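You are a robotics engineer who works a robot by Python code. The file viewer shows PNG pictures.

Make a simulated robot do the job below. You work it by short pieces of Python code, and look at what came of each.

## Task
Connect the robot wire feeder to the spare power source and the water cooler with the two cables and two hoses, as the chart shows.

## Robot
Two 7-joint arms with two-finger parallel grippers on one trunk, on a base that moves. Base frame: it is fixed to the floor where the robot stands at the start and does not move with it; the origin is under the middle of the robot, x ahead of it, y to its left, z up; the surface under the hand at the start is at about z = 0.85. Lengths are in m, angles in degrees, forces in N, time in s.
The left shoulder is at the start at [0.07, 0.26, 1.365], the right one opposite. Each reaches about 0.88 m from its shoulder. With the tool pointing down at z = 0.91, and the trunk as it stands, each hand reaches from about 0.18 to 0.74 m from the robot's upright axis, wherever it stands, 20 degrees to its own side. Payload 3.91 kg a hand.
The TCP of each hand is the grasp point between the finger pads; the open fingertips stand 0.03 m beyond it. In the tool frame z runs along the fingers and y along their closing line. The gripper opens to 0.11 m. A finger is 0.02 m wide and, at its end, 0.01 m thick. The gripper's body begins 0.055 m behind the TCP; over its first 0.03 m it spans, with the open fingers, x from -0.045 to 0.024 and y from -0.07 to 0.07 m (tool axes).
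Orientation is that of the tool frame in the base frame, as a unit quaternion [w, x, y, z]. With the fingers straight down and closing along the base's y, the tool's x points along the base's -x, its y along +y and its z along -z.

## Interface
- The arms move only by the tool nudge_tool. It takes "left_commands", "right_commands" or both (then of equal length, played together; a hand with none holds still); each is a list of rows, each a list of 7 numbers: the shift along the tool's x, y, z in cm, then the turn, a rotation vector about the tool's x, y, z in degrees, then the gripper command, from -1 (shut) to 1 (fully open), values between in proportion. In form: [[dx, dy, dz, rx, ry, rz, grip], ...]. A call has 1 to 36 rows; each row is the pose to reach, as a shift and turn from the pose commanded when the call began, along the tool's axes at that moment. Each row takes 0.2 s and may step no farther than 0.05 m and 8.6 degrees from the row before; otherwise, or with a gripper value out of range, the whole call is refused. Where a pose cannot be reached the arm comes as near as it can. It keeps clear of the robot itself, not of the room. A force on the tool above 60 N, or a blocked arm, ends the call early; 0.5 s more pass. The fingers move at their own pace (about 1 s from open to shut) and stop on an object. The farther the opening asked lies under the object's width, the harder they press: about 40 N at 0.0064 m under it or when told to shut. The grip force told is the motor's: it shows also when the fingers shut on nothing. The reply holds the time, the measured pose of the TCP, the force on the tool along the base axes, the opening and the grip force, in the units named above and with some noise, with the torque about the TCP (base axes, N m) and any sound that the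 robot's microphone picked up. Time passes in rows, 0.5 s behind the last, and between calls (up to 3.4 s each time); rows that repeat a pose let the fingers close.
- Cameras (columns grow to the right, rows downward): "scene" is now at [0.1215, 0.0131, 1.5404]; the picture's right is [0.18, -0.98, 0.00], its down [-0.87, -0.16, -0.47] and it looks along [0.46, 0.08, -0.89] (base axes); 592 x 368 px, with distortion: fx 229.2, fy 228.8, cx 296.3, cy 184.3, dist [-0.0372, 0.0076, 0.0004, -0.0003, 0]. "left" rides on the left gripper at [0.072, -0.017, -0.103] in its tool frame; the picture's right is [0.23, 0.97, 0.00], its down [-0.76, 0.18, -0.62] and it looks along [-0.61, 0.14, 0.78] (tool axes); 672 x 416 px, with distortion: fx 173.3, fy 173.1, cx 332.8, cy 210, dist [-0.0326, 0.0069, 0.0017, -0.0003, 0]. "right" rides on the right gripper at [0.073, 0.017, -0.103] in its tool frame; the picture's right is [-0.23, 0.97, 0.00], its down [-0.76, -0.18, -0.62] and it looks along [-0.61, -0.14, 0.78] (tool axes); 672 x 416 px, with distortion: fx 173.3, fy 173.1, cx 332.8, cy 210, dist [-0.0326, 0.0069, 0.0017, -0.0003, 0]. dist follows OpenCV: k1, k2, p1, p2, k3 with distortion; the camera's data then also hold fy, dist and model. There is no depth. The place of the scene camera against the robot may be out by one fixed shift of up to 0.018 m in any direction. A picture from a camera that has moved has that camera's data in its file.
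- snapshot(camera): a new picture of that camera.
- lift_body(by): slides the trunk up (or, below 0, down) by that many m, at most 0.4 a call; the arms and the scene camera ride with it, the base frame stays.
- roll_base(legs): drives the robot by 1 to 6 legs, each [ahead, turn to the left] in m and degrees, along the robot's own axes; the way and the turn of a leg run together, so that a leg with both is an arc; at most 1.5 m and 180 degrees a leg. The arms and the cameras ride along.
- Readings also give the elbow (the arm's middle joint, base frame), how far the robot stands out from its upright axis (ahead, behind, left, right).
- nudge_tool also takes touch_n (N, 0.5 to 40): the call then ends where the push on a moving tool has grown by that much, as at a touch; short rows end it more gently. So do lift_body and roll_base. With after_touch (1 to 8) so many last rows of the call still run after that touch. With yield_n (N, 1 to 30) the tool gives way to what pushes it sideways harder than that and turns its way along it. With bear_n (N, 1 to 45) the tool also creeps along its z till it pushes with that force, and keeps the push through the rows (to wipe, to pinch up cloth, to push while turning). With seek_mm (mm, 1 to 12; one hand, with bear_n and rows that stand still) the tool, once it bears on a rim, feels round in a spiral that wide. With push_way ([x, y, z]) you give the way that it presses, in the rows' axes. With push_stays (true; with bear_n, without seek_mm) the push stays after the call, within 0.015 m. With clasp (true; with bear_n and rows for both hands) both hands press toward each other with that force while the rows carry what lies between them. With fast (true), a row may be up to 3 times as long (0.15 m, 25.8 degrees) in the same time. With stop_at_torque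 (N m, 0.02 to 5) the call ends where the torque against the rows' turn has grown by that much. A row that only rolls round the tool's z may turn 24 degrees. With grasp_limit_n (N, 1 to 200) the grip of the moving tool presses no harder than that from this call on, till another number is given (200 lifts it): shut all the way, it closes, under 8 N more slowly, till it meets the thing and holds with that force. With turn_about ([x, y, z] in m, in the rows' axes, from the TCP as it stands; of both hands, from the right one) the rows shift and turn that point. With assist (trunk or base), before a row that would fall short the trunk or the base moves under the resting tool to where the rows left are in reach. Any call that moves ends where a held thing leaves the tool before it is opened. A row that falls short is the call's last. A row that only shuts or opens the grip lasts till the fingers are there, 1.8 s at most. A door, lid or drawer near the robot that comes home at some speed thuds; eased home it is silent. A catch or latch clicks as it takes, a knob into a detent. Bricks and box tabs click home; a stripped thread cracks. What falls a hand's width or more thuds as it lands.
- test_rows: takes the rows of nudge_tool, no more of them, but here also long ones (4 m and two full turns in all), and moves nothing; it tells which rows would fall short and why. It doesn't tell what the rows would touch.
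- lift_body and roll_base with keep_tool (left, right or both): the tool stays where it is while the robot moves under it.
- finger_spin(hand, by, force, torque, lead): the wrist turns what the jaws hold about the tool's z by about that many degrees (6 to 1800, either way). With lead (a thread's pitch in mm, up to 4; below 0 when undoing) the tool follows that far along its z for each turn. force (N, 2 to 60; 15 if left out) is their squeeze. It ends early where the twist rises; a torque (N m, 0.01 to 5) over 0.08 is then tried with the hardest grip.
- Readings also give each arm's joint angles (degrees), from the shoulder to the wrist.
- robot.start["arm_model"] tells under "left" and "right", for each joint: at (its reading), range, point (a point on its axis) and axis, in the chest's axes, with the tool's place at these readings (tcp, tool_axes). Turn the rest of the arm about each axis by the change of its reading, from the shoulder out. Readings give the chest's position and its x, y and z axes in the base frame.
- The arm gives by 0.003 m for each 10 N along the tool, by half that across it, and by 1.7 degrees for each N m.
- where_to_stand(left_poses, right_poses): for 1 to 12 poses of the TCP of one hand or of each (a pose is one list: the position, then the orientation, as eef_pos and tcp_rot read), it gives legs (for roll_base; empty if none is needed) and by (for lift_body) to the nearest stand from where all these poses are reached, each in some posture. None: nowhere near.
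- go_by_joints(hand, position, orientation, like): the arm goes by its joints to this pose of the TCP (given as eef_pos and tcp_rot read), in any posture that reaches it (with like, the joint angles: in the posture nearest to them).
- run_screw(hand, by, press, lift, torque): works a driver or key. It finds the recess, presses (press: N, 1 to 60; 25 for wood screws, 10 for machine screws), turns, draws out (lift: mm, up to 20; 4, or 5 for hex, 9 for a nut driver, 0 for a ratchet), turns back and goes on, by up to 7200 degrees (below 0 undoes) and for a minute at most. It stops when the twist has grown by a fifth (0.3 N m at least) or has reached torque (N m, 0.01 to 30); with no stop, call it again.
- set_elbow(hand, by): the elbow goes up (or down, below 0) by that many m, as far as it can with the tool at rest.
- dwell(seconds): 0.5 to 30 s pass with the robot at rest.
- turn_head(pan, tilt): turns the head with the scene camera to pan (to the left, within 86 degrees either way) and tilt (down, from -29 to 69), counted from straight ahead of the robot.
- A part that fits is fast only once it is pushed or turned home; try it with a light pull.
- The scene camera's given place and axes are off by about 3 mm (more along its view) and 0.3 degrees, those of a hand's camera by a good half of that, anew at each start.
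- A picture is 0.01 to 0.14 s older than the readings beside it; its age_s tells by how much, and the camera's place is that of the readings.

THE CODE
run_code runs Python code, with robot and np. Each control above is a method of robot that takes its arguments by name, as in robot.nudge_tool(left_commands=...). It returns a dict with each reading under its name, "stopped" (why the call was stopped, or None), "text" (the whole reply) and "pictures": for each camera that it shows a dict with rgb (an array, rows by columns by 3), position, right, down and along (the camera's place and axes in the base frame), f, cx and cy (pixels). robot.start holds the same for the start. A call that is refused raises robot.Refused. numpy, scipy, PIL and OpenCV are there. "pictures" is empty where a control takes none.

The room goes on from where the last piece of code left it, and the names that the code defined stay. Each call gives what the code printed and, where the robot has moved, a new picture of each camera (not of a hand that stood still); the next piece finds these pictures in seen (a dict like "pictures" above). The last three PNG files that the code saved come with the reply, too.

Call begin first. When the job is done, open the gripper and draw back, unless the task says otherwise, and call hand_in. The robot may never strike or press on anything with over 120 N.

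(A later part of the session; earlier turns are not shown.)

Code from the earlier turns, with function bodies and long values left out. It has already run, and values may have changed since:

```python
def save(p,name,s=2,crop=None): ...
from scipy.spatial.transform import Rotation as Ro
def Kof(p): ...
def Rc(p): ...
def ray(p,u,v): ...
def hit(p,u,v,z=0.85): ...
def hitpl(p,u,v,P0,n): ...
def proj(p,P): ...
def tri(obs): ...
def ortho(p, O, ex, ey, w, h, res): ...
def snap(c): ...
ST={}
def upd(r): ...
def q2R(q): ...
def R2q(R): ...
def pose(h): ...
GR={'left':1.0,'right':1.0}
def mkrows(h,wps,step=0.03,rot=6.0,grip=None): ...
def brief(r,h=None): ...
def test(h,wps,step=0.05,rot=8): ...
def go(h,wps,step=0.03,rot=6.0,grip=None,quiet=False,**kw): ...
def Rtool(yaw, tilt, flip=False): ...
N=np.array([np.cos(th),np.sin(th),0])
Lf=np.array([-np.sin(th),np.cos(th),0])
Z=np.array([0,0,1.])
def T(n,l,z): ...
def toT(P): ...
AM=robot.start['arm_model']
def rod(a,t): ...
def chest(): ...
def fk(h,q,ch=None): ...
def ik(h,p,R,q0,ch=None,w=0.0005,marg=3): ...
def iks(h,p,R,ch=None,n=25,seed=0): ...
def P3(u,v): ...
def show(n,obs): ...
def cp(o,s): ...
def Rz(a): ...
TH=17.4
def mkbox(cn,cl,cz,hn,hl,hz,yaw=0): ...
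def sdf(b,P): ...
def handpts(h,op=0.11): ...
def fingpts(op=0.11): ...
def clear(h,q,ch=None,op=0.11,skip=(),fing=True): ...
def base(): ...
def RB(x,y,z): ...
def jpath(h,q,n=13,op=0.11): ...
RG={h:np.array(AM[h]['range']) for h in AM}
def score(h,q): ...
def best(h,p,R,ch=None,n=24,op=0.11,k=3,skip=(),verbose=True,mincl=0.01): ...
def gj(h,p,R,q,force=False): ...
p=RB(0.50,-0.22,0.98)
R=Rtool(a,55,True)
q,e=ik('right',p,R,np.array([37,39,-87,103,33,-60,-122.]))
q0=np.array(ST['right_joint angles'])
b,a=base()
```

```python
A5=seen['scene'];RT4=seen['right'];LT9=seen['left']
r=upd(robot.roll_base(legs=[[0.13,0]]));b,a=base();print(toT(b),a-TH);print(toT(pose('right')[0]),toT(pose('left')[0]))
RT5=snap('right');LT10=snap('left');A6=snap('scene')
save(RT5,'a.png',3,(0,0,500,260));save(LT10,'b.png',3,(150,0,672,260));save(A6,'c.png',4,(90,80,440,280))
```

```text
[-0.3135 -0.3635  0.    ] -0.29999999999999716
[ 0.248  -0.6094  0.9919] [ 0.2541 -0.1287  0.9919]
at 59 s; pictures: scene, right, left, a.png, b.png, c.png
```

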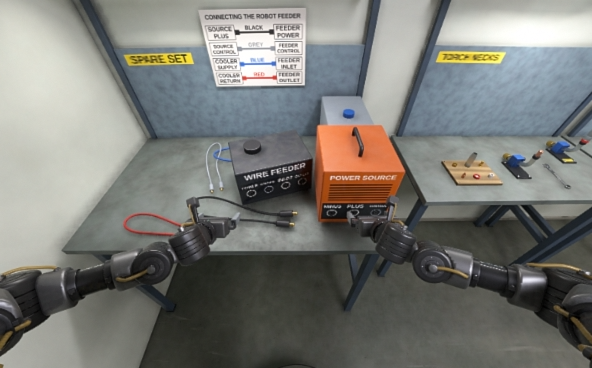

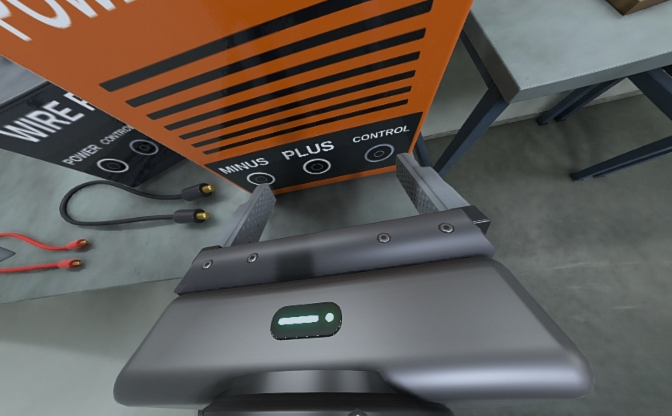

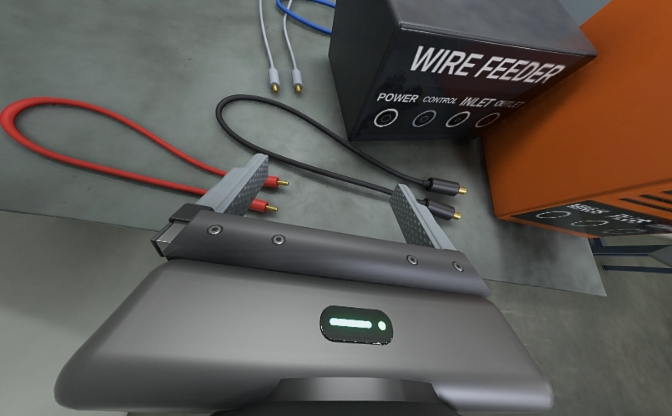

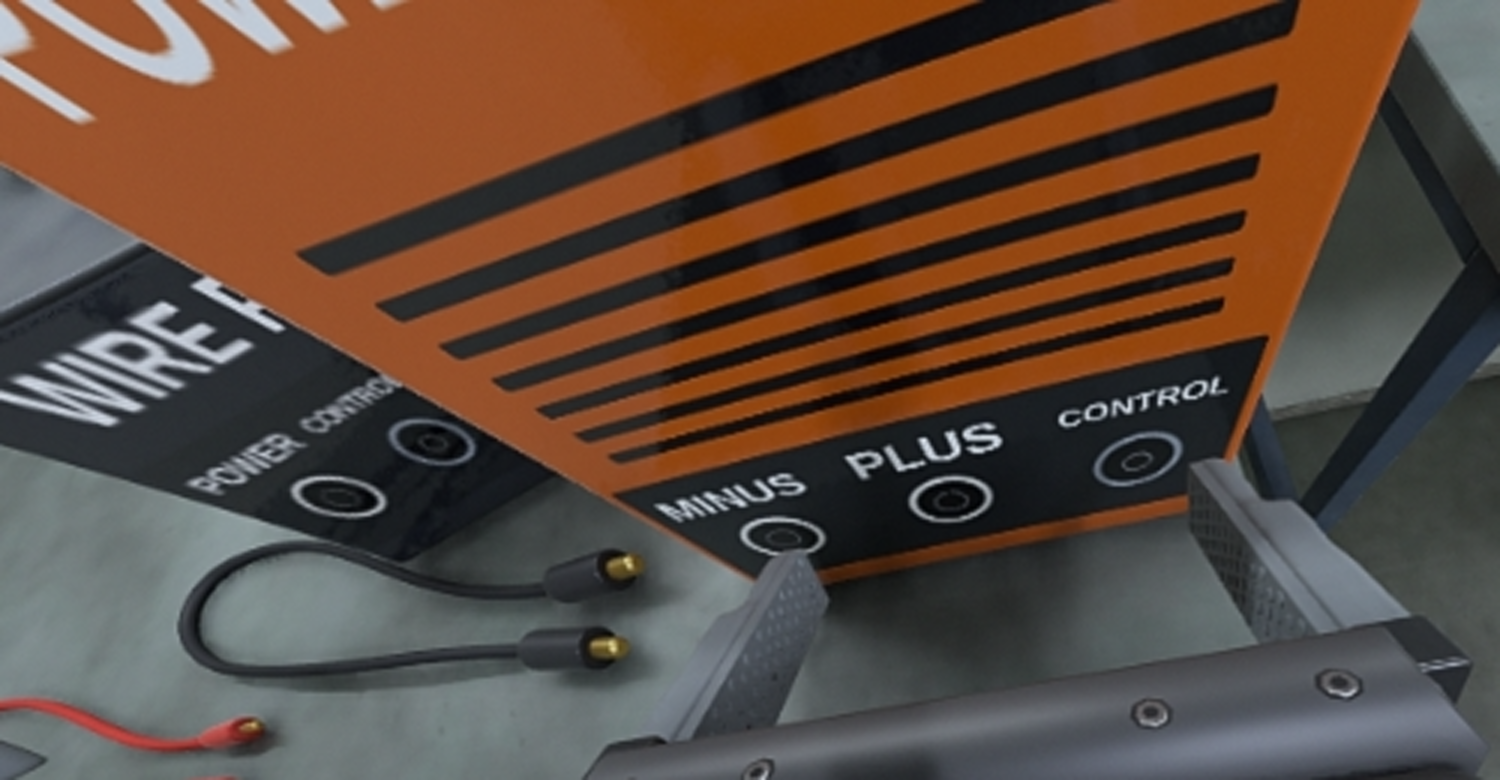

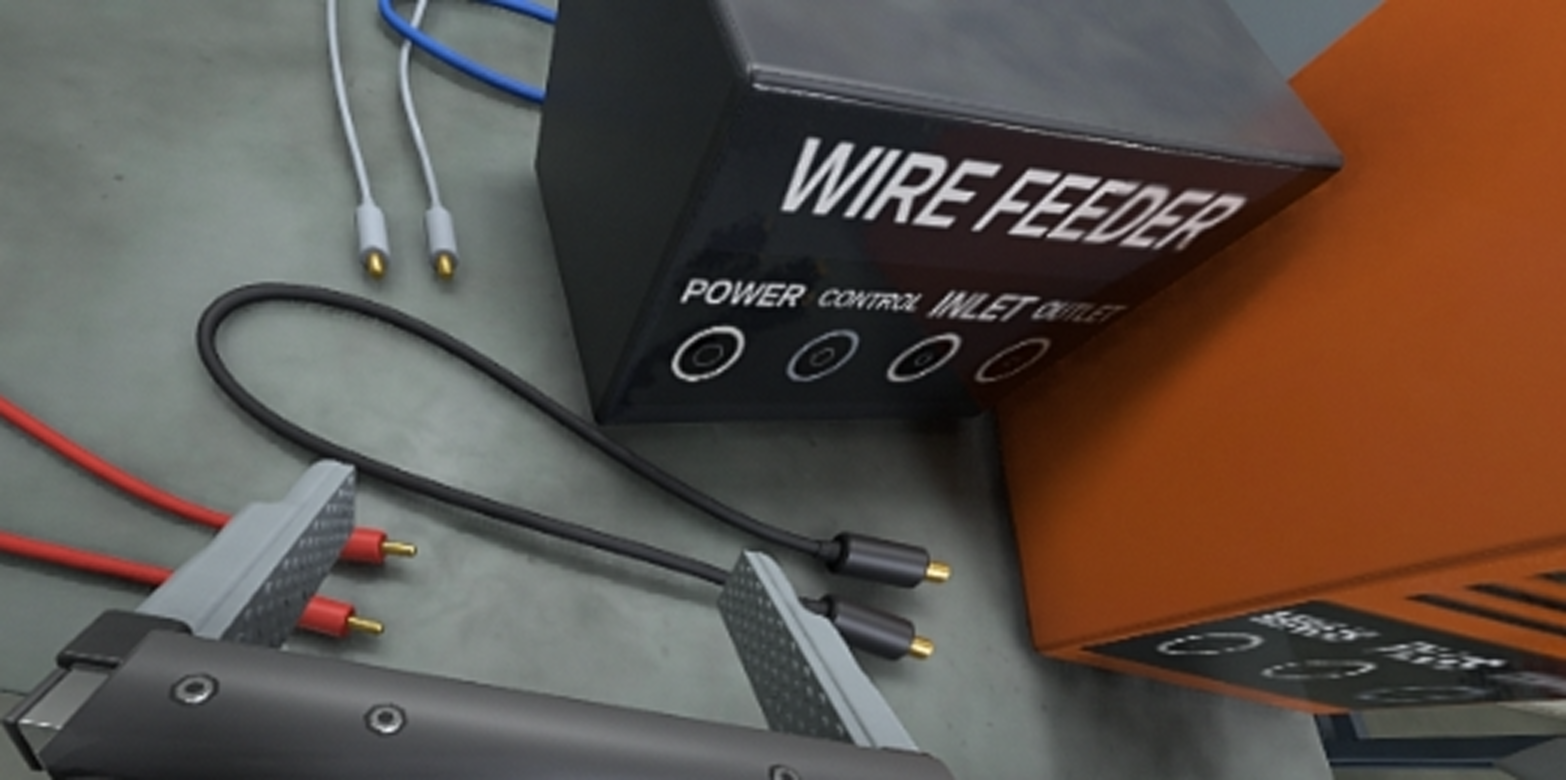

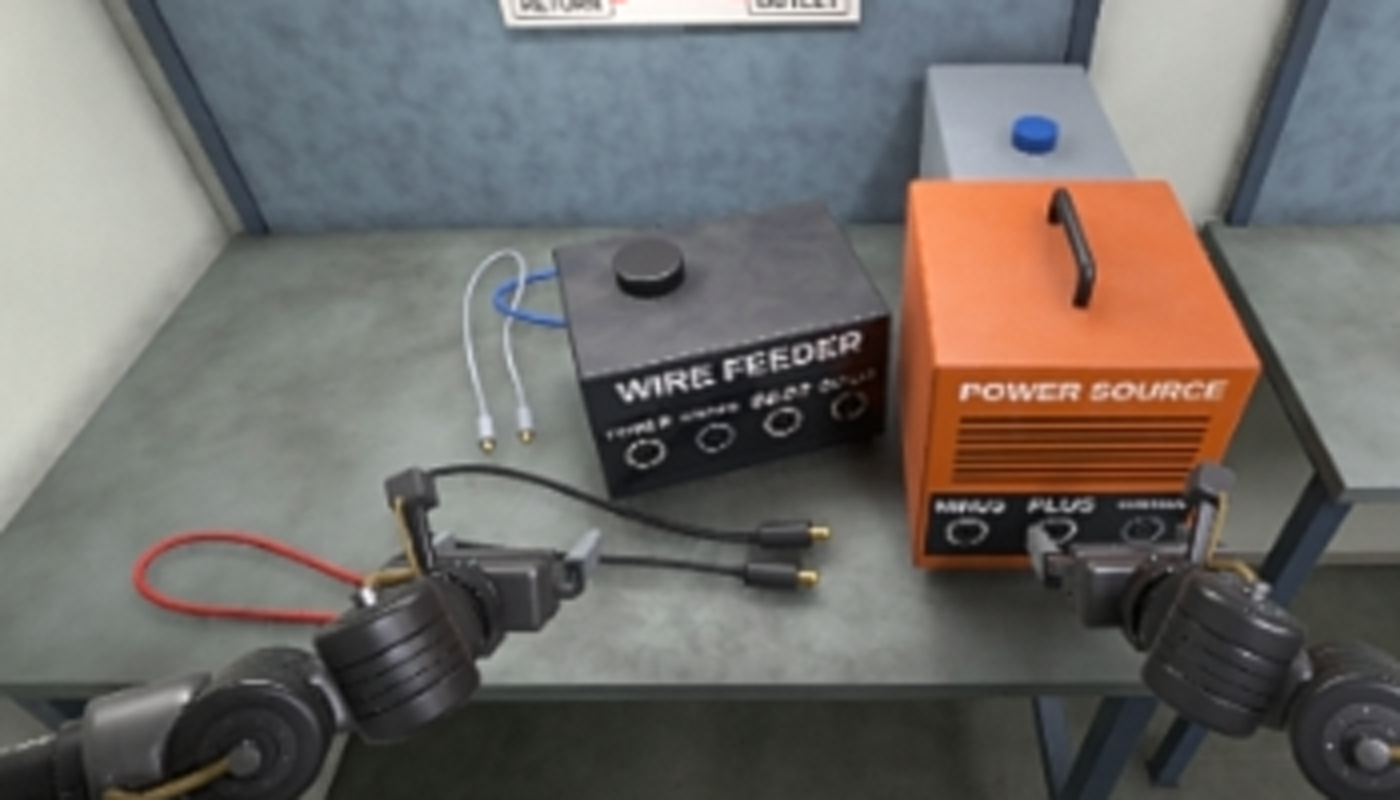

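```python
def hold(h,n=3,grip=None,**kw):
    if grip is not None: GR[h]=grip
    r=upd(robot.nudge_tool(**{h+'_commands':[[0,0,0,0,0,0,float(GR[h])]]*n},**kw));return r
def RT(yaw,tilt,flip=True): return Rtool(TH+yaw,tilt,flip)
def tipgoal(P,R,d=0.03): return np.array(P)-R[:,2]*d
R=RT(0,70)
p=tipgoal(T(0.305,-0.595,0.965),R)
print(test('right',[(p,R)])['text'])
r=go('right',[(p,R)],grip=-1,step=0.02)
r=hold('right',5);brief(r,'right')
RT6=snap('right')
r=go('right',[(p+N*0.04,R)],step=0.002,touch_n=4)
pc=pose('right')[0];print('contact tip',toT(pc+R[:,2]*0.03))
```

```text
every row is in reach
right p [0.4461, -0.4839, 0.9722] F [-0.9, 0.1, 1.3] T [0.03, 0.02, 0.02] open 0.004 0.0 J [40.1, 37.0, -91.1, 100.1, 52.1, -50.4, -134.1] elb [0.2075, -0.8063, 1.1199]
  stopped: None | ["right joints allow a turn about the tool's z of: [360.0, -70.0]"]
right p [0.4461, -0.4836, 0.9726] F [-0.6, 0.0, -0.2] T [-0.02, 0.01, 0.02] open 0.0 30.5 J [40.2, 37.0, -91.0, 100.3, 52.2, -50.6, -134.3] elb [0.2094, -0.805, 1.124]
  stopped: None | ["right joints allow a turn about the tool's z of: [360.0, -70.0]"]
right p [0.4567, -0.4794, 0.9737] F [-0.5, 0.4, 0.1] T [0.02, -0.03, 0.01] open 0.0 30.6 J [40.9, 36.4, -90.1, 98.1, 49.4, -49.9, -132.0] elb [0.2133, -0.8004, 1.1205]
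  stopped: stopped in row 10 (right hand): the force on the tool changed by as much as was asked; the commanded pose now lies on the row's line, as far along as the tool got | ["right joints allow a turn about the tool's z of: [340.0, -80.0]", "stopped in row 10 (right hand): the force on the tool changed by as much as was asked; the commanded pose now lies on the row's line, as far along as the tool got"]
contact tip [ 0.3206 -0.594   0.9634]
at 64 s; pictures: scene, right
```

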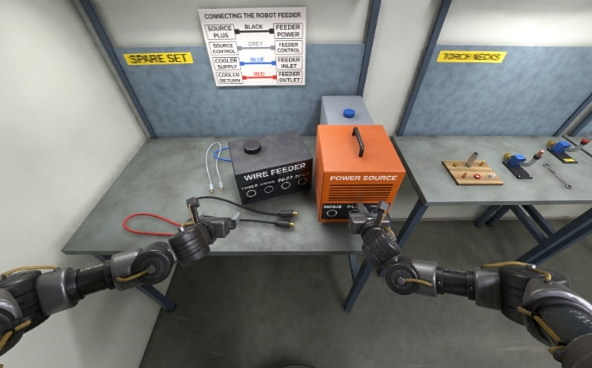

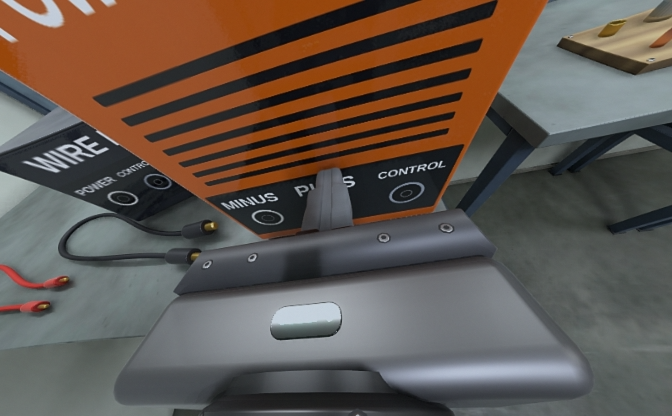

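```python
def rel(h,d,n=1,still=2,**kw):
    p,R=pose(h);d=R.T@np.array(d)*100
    rows=[[*map(float,d*(i+1)/n),0,0,0,float(GR[h])] for i in range(n)];rows+= [rows[-1]]*still
    return upd(robot.nudge_tool(**{h+'_commands':rows},**kw))
def F(h='right'): return toT(np.array(ST[h+'_wrist_force']))
A7=snap('scene')
for i in range(8):
    r=rel('right',N*0.002,still=3)
    print(toT(pose('right')[0]),F(),r['stopped'])
    if -F()[0]>28 or r['stopped']: break
A8=snap('scene')
```

```text
[ 0.2925 -0.5939  0.9736] [-4.8979 -0.2466 -0.3   ] None
[ 0.2925 -0.5939  0.9736] [-8.4712 -0.2795  1.    ] None
[ 0.2925 -0.5939  0.9736] [-12.4804  -0.6999   0.9   ] None
[ 0.2924 -0.594   0.9736] [-16.8998   0.5803   2.3   ] None
[ 0.2925 -0.5942  0.9738] [-20.6825  -0.1206   1.1   ] None
[ 0.2925 -0.5942  0.9737] [-23.3258  -0.8642   2.8   ] None
[ 0.2924 -0.594   0.9738] [-27.6568  -0.974    1.    ] None
[ 0.2925 -0.5941  0.9738] [-32.5262  -2.8015   1.8   ] None
at 71 s; pictures: scene, left
```

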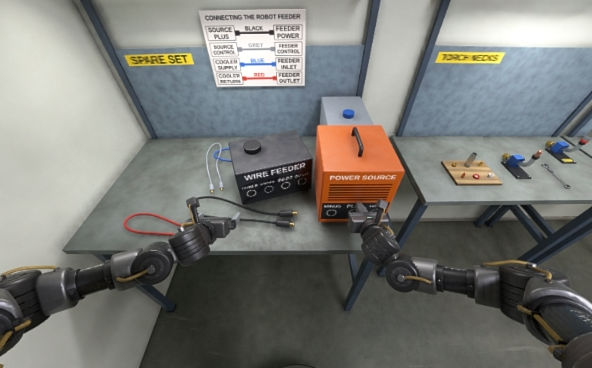

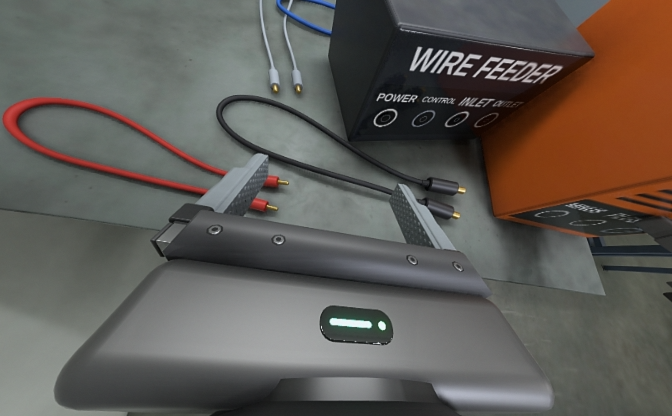

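```python
for i in range(3):
    r=rel('right',N*0.003,n=2,still=2)
    print(toT(pose('right')[0]),F(),r['stopped'])
    if -F()[0]>45 or r['stopped']: break
r=rel('right',-N*0.05,n=4);print(toT(pose('right')[0]),F(),r['stopped'])
```

```text
[ 0.2925 -0.5941  0.9739] [-38.0379  -2.3318   2.1   ] None
[ 0.2925 -0.5941  0.9738] [-45.7642  -3.5784   2.7   ] None
[ 0.266  -0.5961  0.9731] [-0.2863  0.0897  0.1   ] None
at 74 s; pictures: scene, right, left
```

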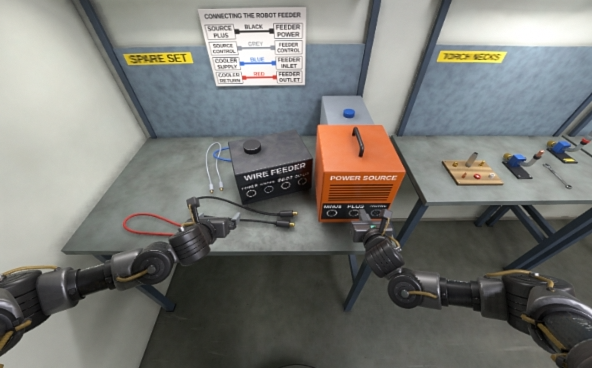

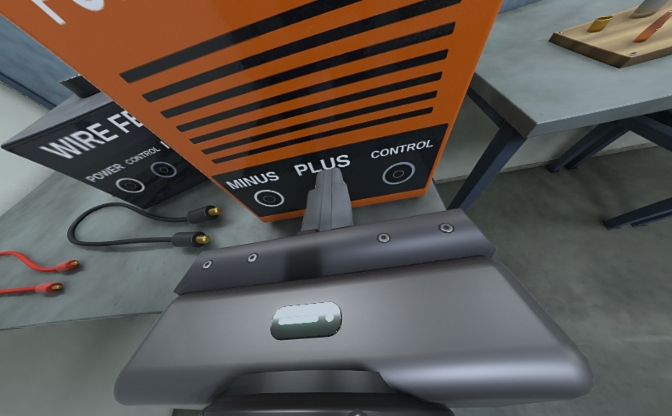

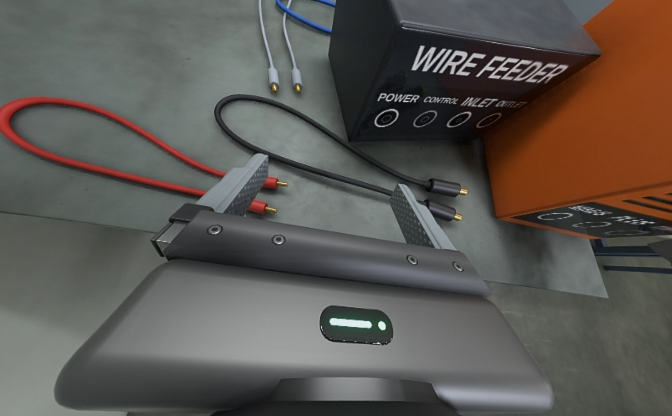

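```python
fy=np.radians(17.8);FN=N*np.cos(fy)+Lf*np.sin(fy);FLf=-N*np.sin(fy)+Lf*np.cos(fy)
FFL=T(0.417,-0.165,0)
R=RT(10,70)
P=FFL-FLf*0.03+Z*0.995
p=tipgoal(P-FN*0.025,R)
print(test('left',[(p,R),(p+FN*0.05,R)])['text'])
r=go('left',[(p,R)],grip=-1,step=0.02);hold('left',4)
r=go('left',[(p+FN*0.04,R)],step=0.002,touch_n=4,quiet=True)
print('contact tip',toT(pose('left')[0]+R[:,2]*0.03))
p0=pose('left')[0]
for i in range(8):
    r=rel('left',FN*0.003,n=2,still=2)
    print(toT(pose('left')[0]),F('left'),r['stopped'])
    if np.linalg.norm(F('left'))>36 or r['stopped'] or (pose('left')[0]-p0)@FN>0.003: break
r=rel('left',-FN*0.05,n=4);print(toT(pose('left')[0]),F('left'),r['stopped'])
```

```text
every row is in reach
left p [0.4184, -0.084, 1.0042] F [-0.7, 0.0, -0.4] T [-0.01, -0.02, -0.04] open 0.0 30.3 J [51.8, 21.5, -93.1, 82.4, 46.8, -65.0, -123.8] elb [0.0407, 0.0168, 1.1404]
  stopped: None | ["left joints allow a turn about the tool's z of: [180.0, -200.0]"]
left p [0.4364, -0.0733, 1.0053] F [-1.2, 0.2, 0.0] T [-0.03, -0.01, 0.01] open 0.0 30.3 J [51.3, 21.1, -88.7, 79.1, 40.3, -62.1, -121.1] elb [0.0407, 0.0118, 1.1428]
  stopped: stopped in row 12 (left hand): the force on the tool changed by as much as was asked; the commanded pose now lies on the row's line, as far along as the tool got | ["left joints allow a turn about the tool's z of: [180.0, -190.0]", "stopped in row 12 (left hand): the force on the tool changed by as much as was asked; the commanded pose now lies on the row's line, as far along as the tool got"]
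contact tip [ 0.4223 -0.1956  0.995 ]
[ 0.3946 -0.2005  1.0053] [-3.9379 -0.8618  0.4   ] None
[ 0.3947 -0.2004  1.0054] [-10.3754  -1.6739  -0.5   ] None
[ 0.3948 -0.2004  1.0054] [-16.9381  -2.5516  -0.5   ] None
[ 0.3949 -0.2005  1.0055] [-21.7947  -3.3351  -1.8   ] None
[ 0.395  -0.2004  1.0055] [-27.7251  -4.2013  -0.4   ] None
[ 0.395  -0.2004  1.0056] [-32.929   -6.7623  -0.7   ] None
[ 0.3961 -0.1983  1.0051] [-33.8933  -4.1546  -1.    ] None
[ 0.3971 -0.1956  1.0054] [-37.3998  -2.6366  -1.1   ] None
[ 0.3678 -0.2062  1.0061] [ 0.208  -1.0083  0.6   ] None
at 89 s; pictures: scene, left
```

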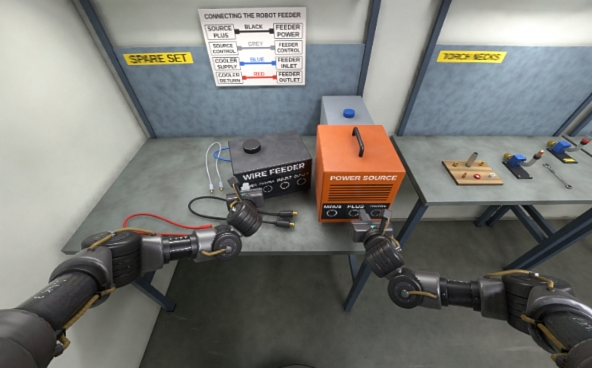

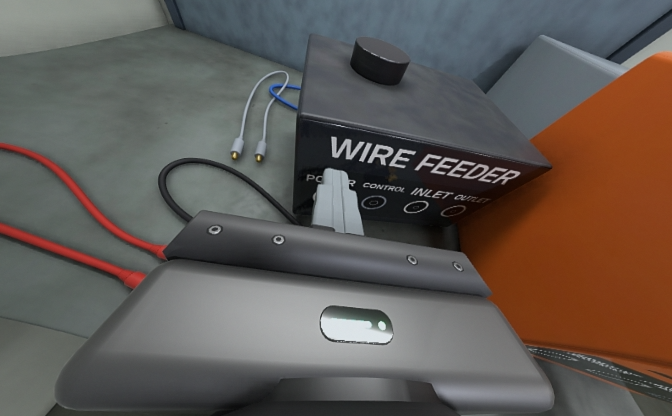

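```python
r=go('left',[(p,R)],quiet=True)
r=go('left',[(p+FN*0.04,R)],step=0.002,touch_n=4,quiet=True)
tp=pose('left')[0]+R[:,2]*0.03;print('contact tip',toT(tp),(tp-T(0.4223,-0.1956,0.995))@FN)
r=go('left',[(p-FN*0.05,R)],quiet=True)
A9=snap('scene')
save(np.hstack([A7['rgb'][120:220,210:330],A9['rgb'][120:220,210:330]]),'a.png',7)
```

```text
left p [0.4408, -0.0706, 1.0054] F [-0.9, -0.4, -1.4] T [0.0, 0.01, 0.04] open 0.0 30.5 J [51.6, 20.8, -88.7, 77.8, 39.6, -61.2, -120.2] elb [0.0439, 0.0108, 1.1398]
  stopped: stopped in row 15 (left hand): the force on the tool changed by as much as was asked; the commanded pose now lies on the row's line, as far along as the tool got | ["left joints allow a turn about the tool's z of: [170.0, -190.0]", "stopped in row 15 (left hand): the force on the tool changed by as much as was asked; the commanded pose now lies on the row's line, as far along as the tool got"]
contact tip [ 0.4273 -0.1943  0.9951] 0.005141061802833192
at 94 s; pictures: scene, left, a.png
```

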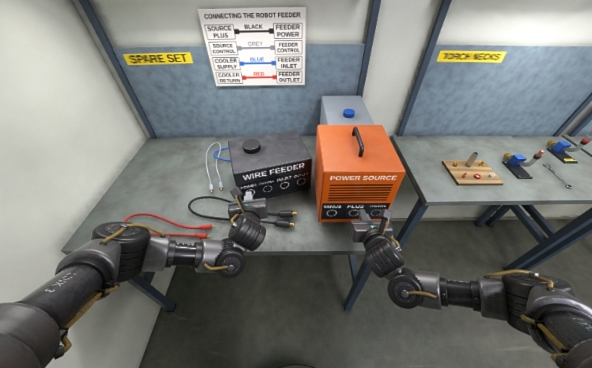

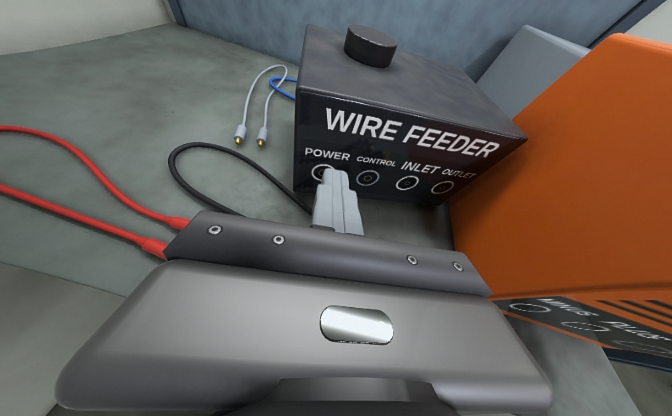

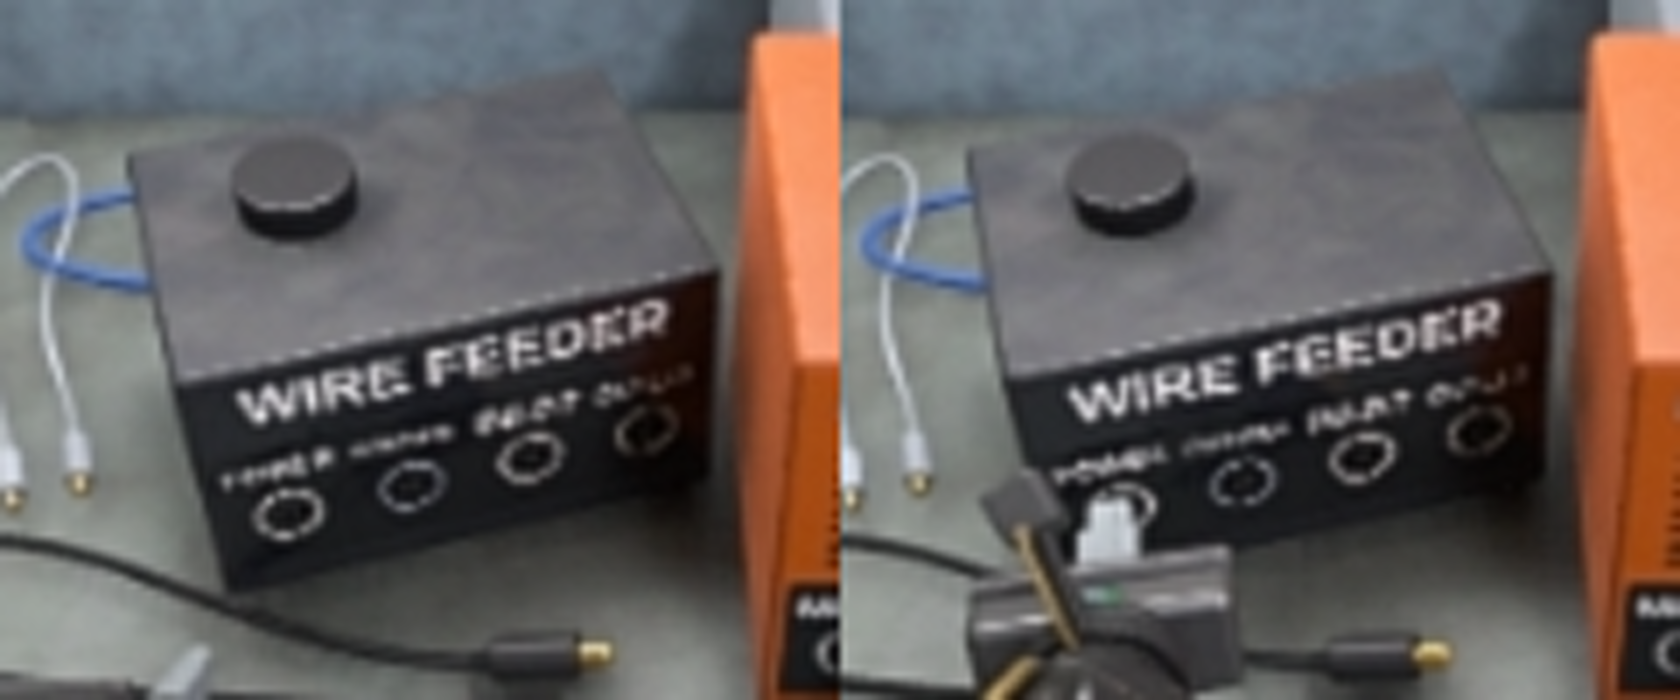

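```python
def probe(h,P,nrm,R,fmax=52,dist=0.003,stand=0.02):
    p=tipgoal(P-nrm*stand,R)
    t=test(h,[(p,R),(p+nrm*0.05,R)])['text']
    if 'every' not in t: print(t);return
    r=go(h,[(p,R)],step=0.02,quiet=True)
    r=go(h,[(p+nrm*(stand+0.02),R)],step=0.002,touch_n=4,quiet=True)
    p0=pose(h)[0];print('contact tip',toT(p0+R[:,2]*0.03))
    r=rel(h,nrm*0.012,n=4,still=2);print(toT(pose(h)[0]),F(h),r['stopped'])
    for i in range(12):
        f=np.linalg.norm(F(h))
        if f>fmax or r['stopped'] or (pose(h)[0]-p0)@nrm>dist: break
        r=rel(h,nrm*(0.004 if f<40 else 0.002),n=2,still=2)
        print(toT(pose(h)[0]),F(h),r['stopped'])
    r=rel(h,-nrm*0.05,n=4);print(toT(pose(h)[0]),F(h),r['stopped'])
probe('right',T(0.325,-0.70,0.965),N,RT(0,75),fmax=51)
```

```text
right p [0.4887, -0.5805, 0.9741] F [-0.5, -0.3, 0.3] T [-0.01, -0.04, -0.03] open 0.0 31.3 J [40.0, 48.0, -90.9, 95.3, 46.8, -36.4, -122.0] elb [0.1959, -0.8683, 1.1572]
  stopped: stopped in row 12 (right hand): the force on the tool changed by as much as was asked; the commanded pose now lies on the row's line, as far along as the tool got | ["right joints allow a turn about the tool's z of: [360.0, -60.0]", "stopped in row 12 (right hand): the force on the tool changed by as much as was asked; the commanded pose now lies on the row's line, as far along as the tool got"]
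contact tip [ 0.3217 -0.7001  0.9663]
[ 0.2928 -0.7001  0.9742] [-25.4023  -1.471    2.2   ] None
[ 0.2928 -0.7001  0.9743] [-32.7513  -0.8447   1.    ] None
[ 0.2928 -0.7001  0.9742] [-40.8408  -1.2438   2.4   ] None
[ 0.2929 -0.7001  0.9742] [-45.8754  -0.9236   3.7   ] None
[ 0.2929 -0.7001  0.9742] [-49.0671  -1.0762   3.5   ] None
[ 0.2929 -0.7001  0.9742] [-52.2289  -1.1333   2.3   ] None
[ 0.2683 -0.701   0.9735] [-0.5198 -0.9899  0.1   ] None
at 106 s; pictures: scene, right
```

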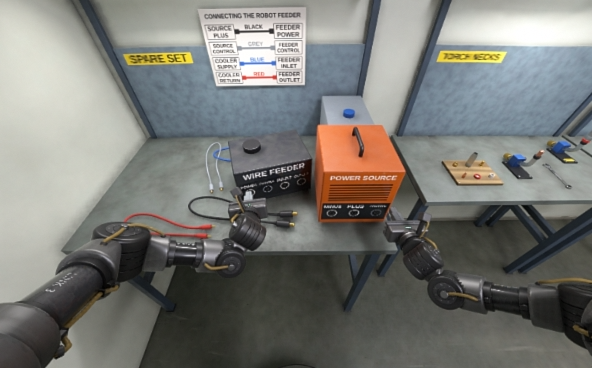

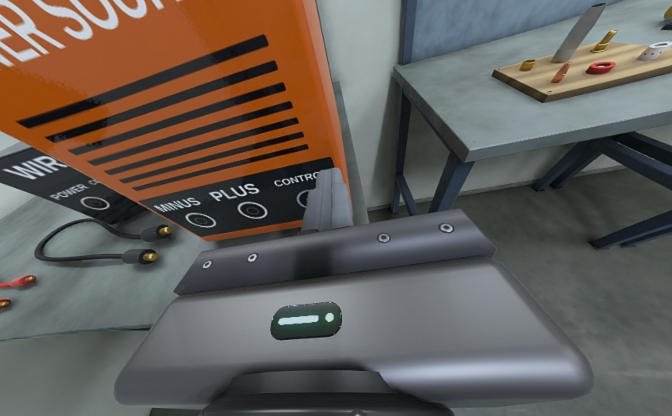

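```python
def chat(n,l,hd,dz=0): return (T(n,l,1.3652+dz),Rz(TH+hd))
Rl=RT(-75,62);pl=tipgoal(T(0.67,-0.50,1.06),Rl)
for n_,l_,hd in[(-0.05,-0.363,0),(-0.1,-0.363,-25),(-0.05,-0.363,-25),(-0.05,-0.363,-40)]:
    print(n_,l_,hd);o=best('left',pl,Rl,chat(n_,l_,hd),op=0,k=2,n=12)
print(ST['trunk travel left (down, up)'],ST['chest position'])
```

```text
-0.05 -0.363 0
   22 [  77.   -1. -104.   40.  -12.   29. -104.] [ 0.39 -0.14  1.28] [(0.02, 'hand-source'), (0.04, 'hand-feeder')]
   21 [  75.   -2.  -91.   37.  -25.   27. -118.] [ 0.38 -0.15  1.26] [(0.02, 'hand-source'), (0.04, 'hand-feeder')]
-0.1 -0.363 -25
   30 [  65.   38.  -73.   67.  -28.   12. -118.] [ 0.43 -0.09  1.24] [(0.02, 'hand-source'), (0.04, 'hand-feeder')]
   30 [  64.   37.  -69.   66.  -31.   11. -121.] [ 0.42 -0.09  1.23] [(0.02, 'hand-source'), (0.04, 'hand-feeder')]
-0.05 -0.363 -25
   30 [  59.   42.  -67.   81.  -29.    2. -117.] [ 0.46 -0.06  1.22] [(0.02, 'hand-source'), (0.04, 'hand-feeder')]
   30 [  59.   42.  -66.   81.  -30.    2. -117.] [ 0.46 -0.06  1.22] [(0.02, 'hand-source'), (0.04, 'hand-feeder')]
-0.05 -0.363 -40
   30 [  34.   61.  -41.   96.  -29.   -2. -116.] [ 0.48 -0.05  1.21] [(0.02, 'hand-source'), (0.04, 'hand-feeder')]
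   30 [  46.   65.  -61.   97.  -19.   -0. -111.] [ 0.49 -0.05  1.25] [(0.02, 'hand-source'), (0.04, 'hand-feeder')]
[-0.876, 0.064] [-0.1919, -0.4424, 1.3668]
at 106 s; pictures: none, as the robot has not moved
```

```python
def simdrive(legs):
    b,a=base();c0,R0=chest();worst=(9,)
    b0,a0=b.copy(),a
    for d,t in legs:
        for i in range(12):
            a+=t/24;b=b+Rz(a)@np.array([d/12,0,0]);a+=t/24
            ch=(b+Rz(a-a0)@(c0-b0),Rz(a-a0)@R0)
            for h in('left','right'):
                c=clear(h,np.array(ST[h+'_joint angles']),ch,ST[h+'_opening'])[0]
                if c[0]<worst[0]: worst=(c[0],h,c[1],toT(b).round(2),round(a-TH))
    return worst,toT(b).round(3),a-TH
def drive(legs,mincl=0.03,**kw):
    w=simdrive(legs);print('sim',w)
    if w[0][0]<mincl: print('not driven');return None
    r=upd(robot.roll_base(legs=[[float(x),float(y)] for x,y in legs],**kw));b,a=base();print('base',toT(b),round(a-TH,1),r['stopped']);return r
def simgo(h,wps,n=6,op=None,skip=()):
    q=np.array(ST[h+'_joint angles']);pa,Ra=pose(h);worst=(9,);ms=99;em=0
    for pb,Rb in wps:
        pb=pa if pb is None else np.array(pb);Rb=Ra if Rb is None else Rb
        rv=Ro.from_matrix(Ra.T@Rb).as_rotvec()
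        for t in np.linspace(0,1,n+1)[1:]:
            q,e=ik(h,pa+(pb-pa)*t,Ra@Ro.from_rotvec(rv*t).as_matrix(),q,marg=0.5)
            c=clear(h,q,None,ST[h+'_opening'] if op is None else op,skip)[0];ms=min(ms,score(h,q));em=max(em,e)
            if c[0]<worst[0]: worst=c
        pa,Ra=pb,Rb
    return worst,round(ms),round(em,3),q.round()
def mv(h,wps,mincl=0.01,skip=(),**kw):
    s=simgo(h,wps,skip=skip);t=test(h,wps)['text']
    if s[0][0]<mincl or 'every' not in t: print('NOT MOVED',s,t);return None
    print('sim',s);kw.setdefault('quiet',True)
    r=go(h,wps,**kw);print(h,toT(pose(h)[0]),'F',F(h),'J',ST[h+'_joint angles']);return r
r=mv('left',[(RB(0.60,0.25,1.12),RT(-10,65)),(RB(0.56,0.38,1.12),RT(-15,65))])
if r: r=drive([[0,-25],[0.22,0]])
```

```text
sim ((0.071, 'fing-feeder'), 15, np.float64(0.0), array([ 61.,  76., -88., 120.,   2., -31., -98.]))
left [0.2484 0.013  1.1208] F [ 0.0185  0.7278 -0.4   ] J [54.6, 76.1, -80.2, 120.6, -0.5, -31.2, -98.4]
sim ((0.04, 'right', 'fing-source', array([-0.31, -0.36,  0.  ]), -2), array([-0.115, -0.457,  0.   ]), -25.299999999999997)
base [-0.1199 -0.4571  0.    ] -25.7 None
at 113 s; pictures: scene, right, left
```

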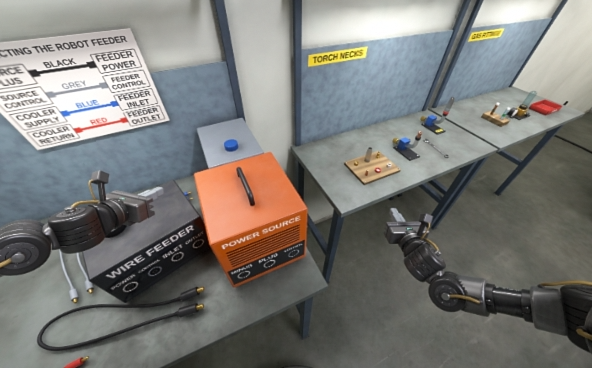

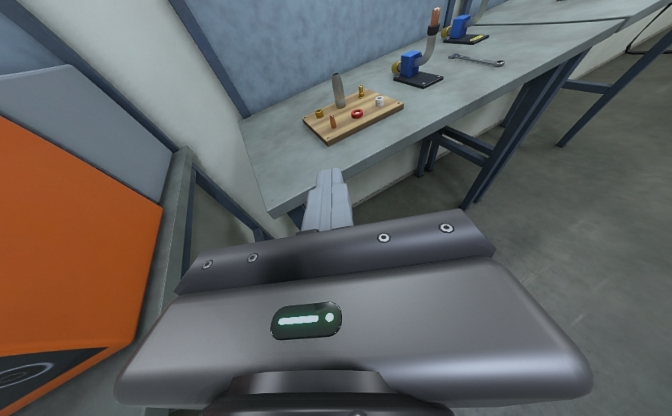

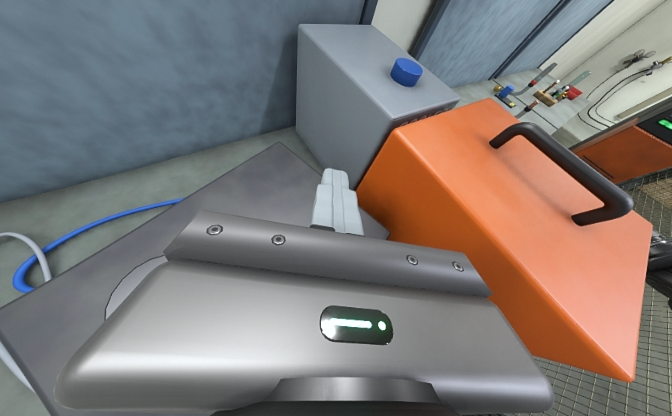

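```python
RT7=seen['right'];LT11=seen['left']
Rl=RT(-75,60);P=T(0.675,-0.512,1.05)
r=mv('left',[(tipgoal(P+Lf*0.06+Z*0.04,Rl),Rl),(tipgoal(P+Lf*0.025,Rl),Rl)])
if r: probe('left',P,-Lf,Rl,fmax=48,dist=0.002)
```

```text
sim ((0.016, 'fing-cooler'), 30, np.float64(0.0), array([  69.,   48.,  -85.,   66.,  -23.,   24., -116.]))
left [ 0.6693 -0.4633  1.0651] F [0.1794 0.5725 0.4   ] J [68.4, 48.0, -82.4, 65.4, -24.9, 23.5, -117.4]
left p [0.7804, -0.2564, 1.0647] F [0.5, -0.4, -0.2] T [0.01, -0.04, 0.0] open 0.0 30.6 J [68.3, 46.5, -82.1, 65.1, -24.6, 22.7, -116.8] elb [0.4286, -0.0111, 1.2656]
  stopped: stopped in row 8 (left hand): the force on the tool changed by as much as was asked; the commanded pose now lies on the row's line, as far along as the tool got | ["left joints allow a turn about the tool's z of: [90.0, -360.0]", "stopped in row 8 (left hand): the force on the tool changed by as much as was asked; the commanded pose now lies on the row's line, as far along as the tool got"]
contact tip [ 0.6747 -0.5031  1.0497]
[ 0.6678 -0.4784  1.0649] [-1.6487 19.4847  1.5   ] None
[ 0.6678 -0.4784  1.0649] [-2.6601 22.9455  1.4   ] None
[ 0.6678 -0.4785  1.065 ] [-3.6886 27.3548  1.3   ] None
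[ 0.6674 -0.4789  1.0662] [-3.8983 33.7082  2.7   ] None
[ 0.6673 -0.479   1.0663] [-3.9839 38.4509  2.5   ] None
[ 0.6672 -0.4792  1.0664] [-5.7802 45.0919  3.2   ] None
[ 0.661  -0.4888  1.0654] [-17.0483  38.5628   1.9   ] None
[ 0.6674 -0.4603  1.064 ] [-0.3518  0.215   0.8   ] None
at 127 s; pictures: scene, left
```

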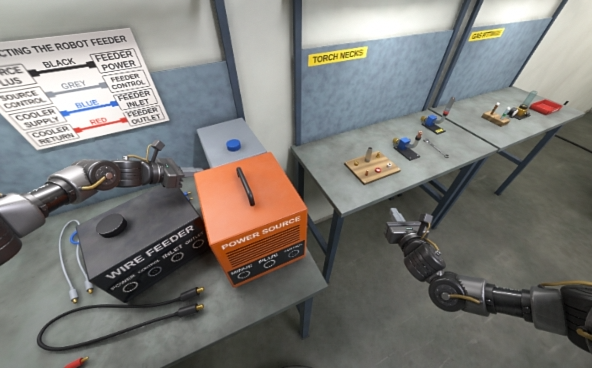

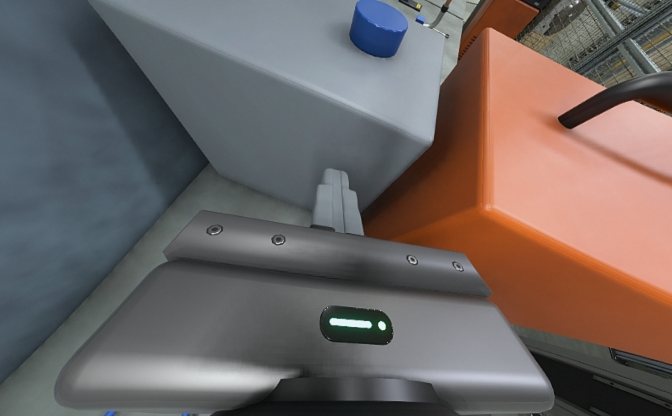

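```python
r=mv('left',[(T(0.62,-0.40,1.16),RT(-60,60)),(T(0.52,-0.34,1.20),RT(-45,55))])
LT12=snap('left');A10=snap('scene');RT8=snap('right')
save(LT12,'a.png',3,(130,0,650,260));save(RT8,'b.png',3,(0,0,400,416));save(A10,'c.png',5,(60,100,340,330))
```

```text
sim ((0.027, 'fing-cooler'), 16, np.float64(0.0), array([ 74.,  81., -74., 128., -40., -24., -75.]))
left [ 0.5215 -0.3401  1.2024] F [-0.3461 -0.1011  0.4   ] J [71.9, 80.6, -70.9, 128.0, -40.4, -22.8, -74.7]
at 129 s; pictures: scene, left, a.png, b.png, c.png
```

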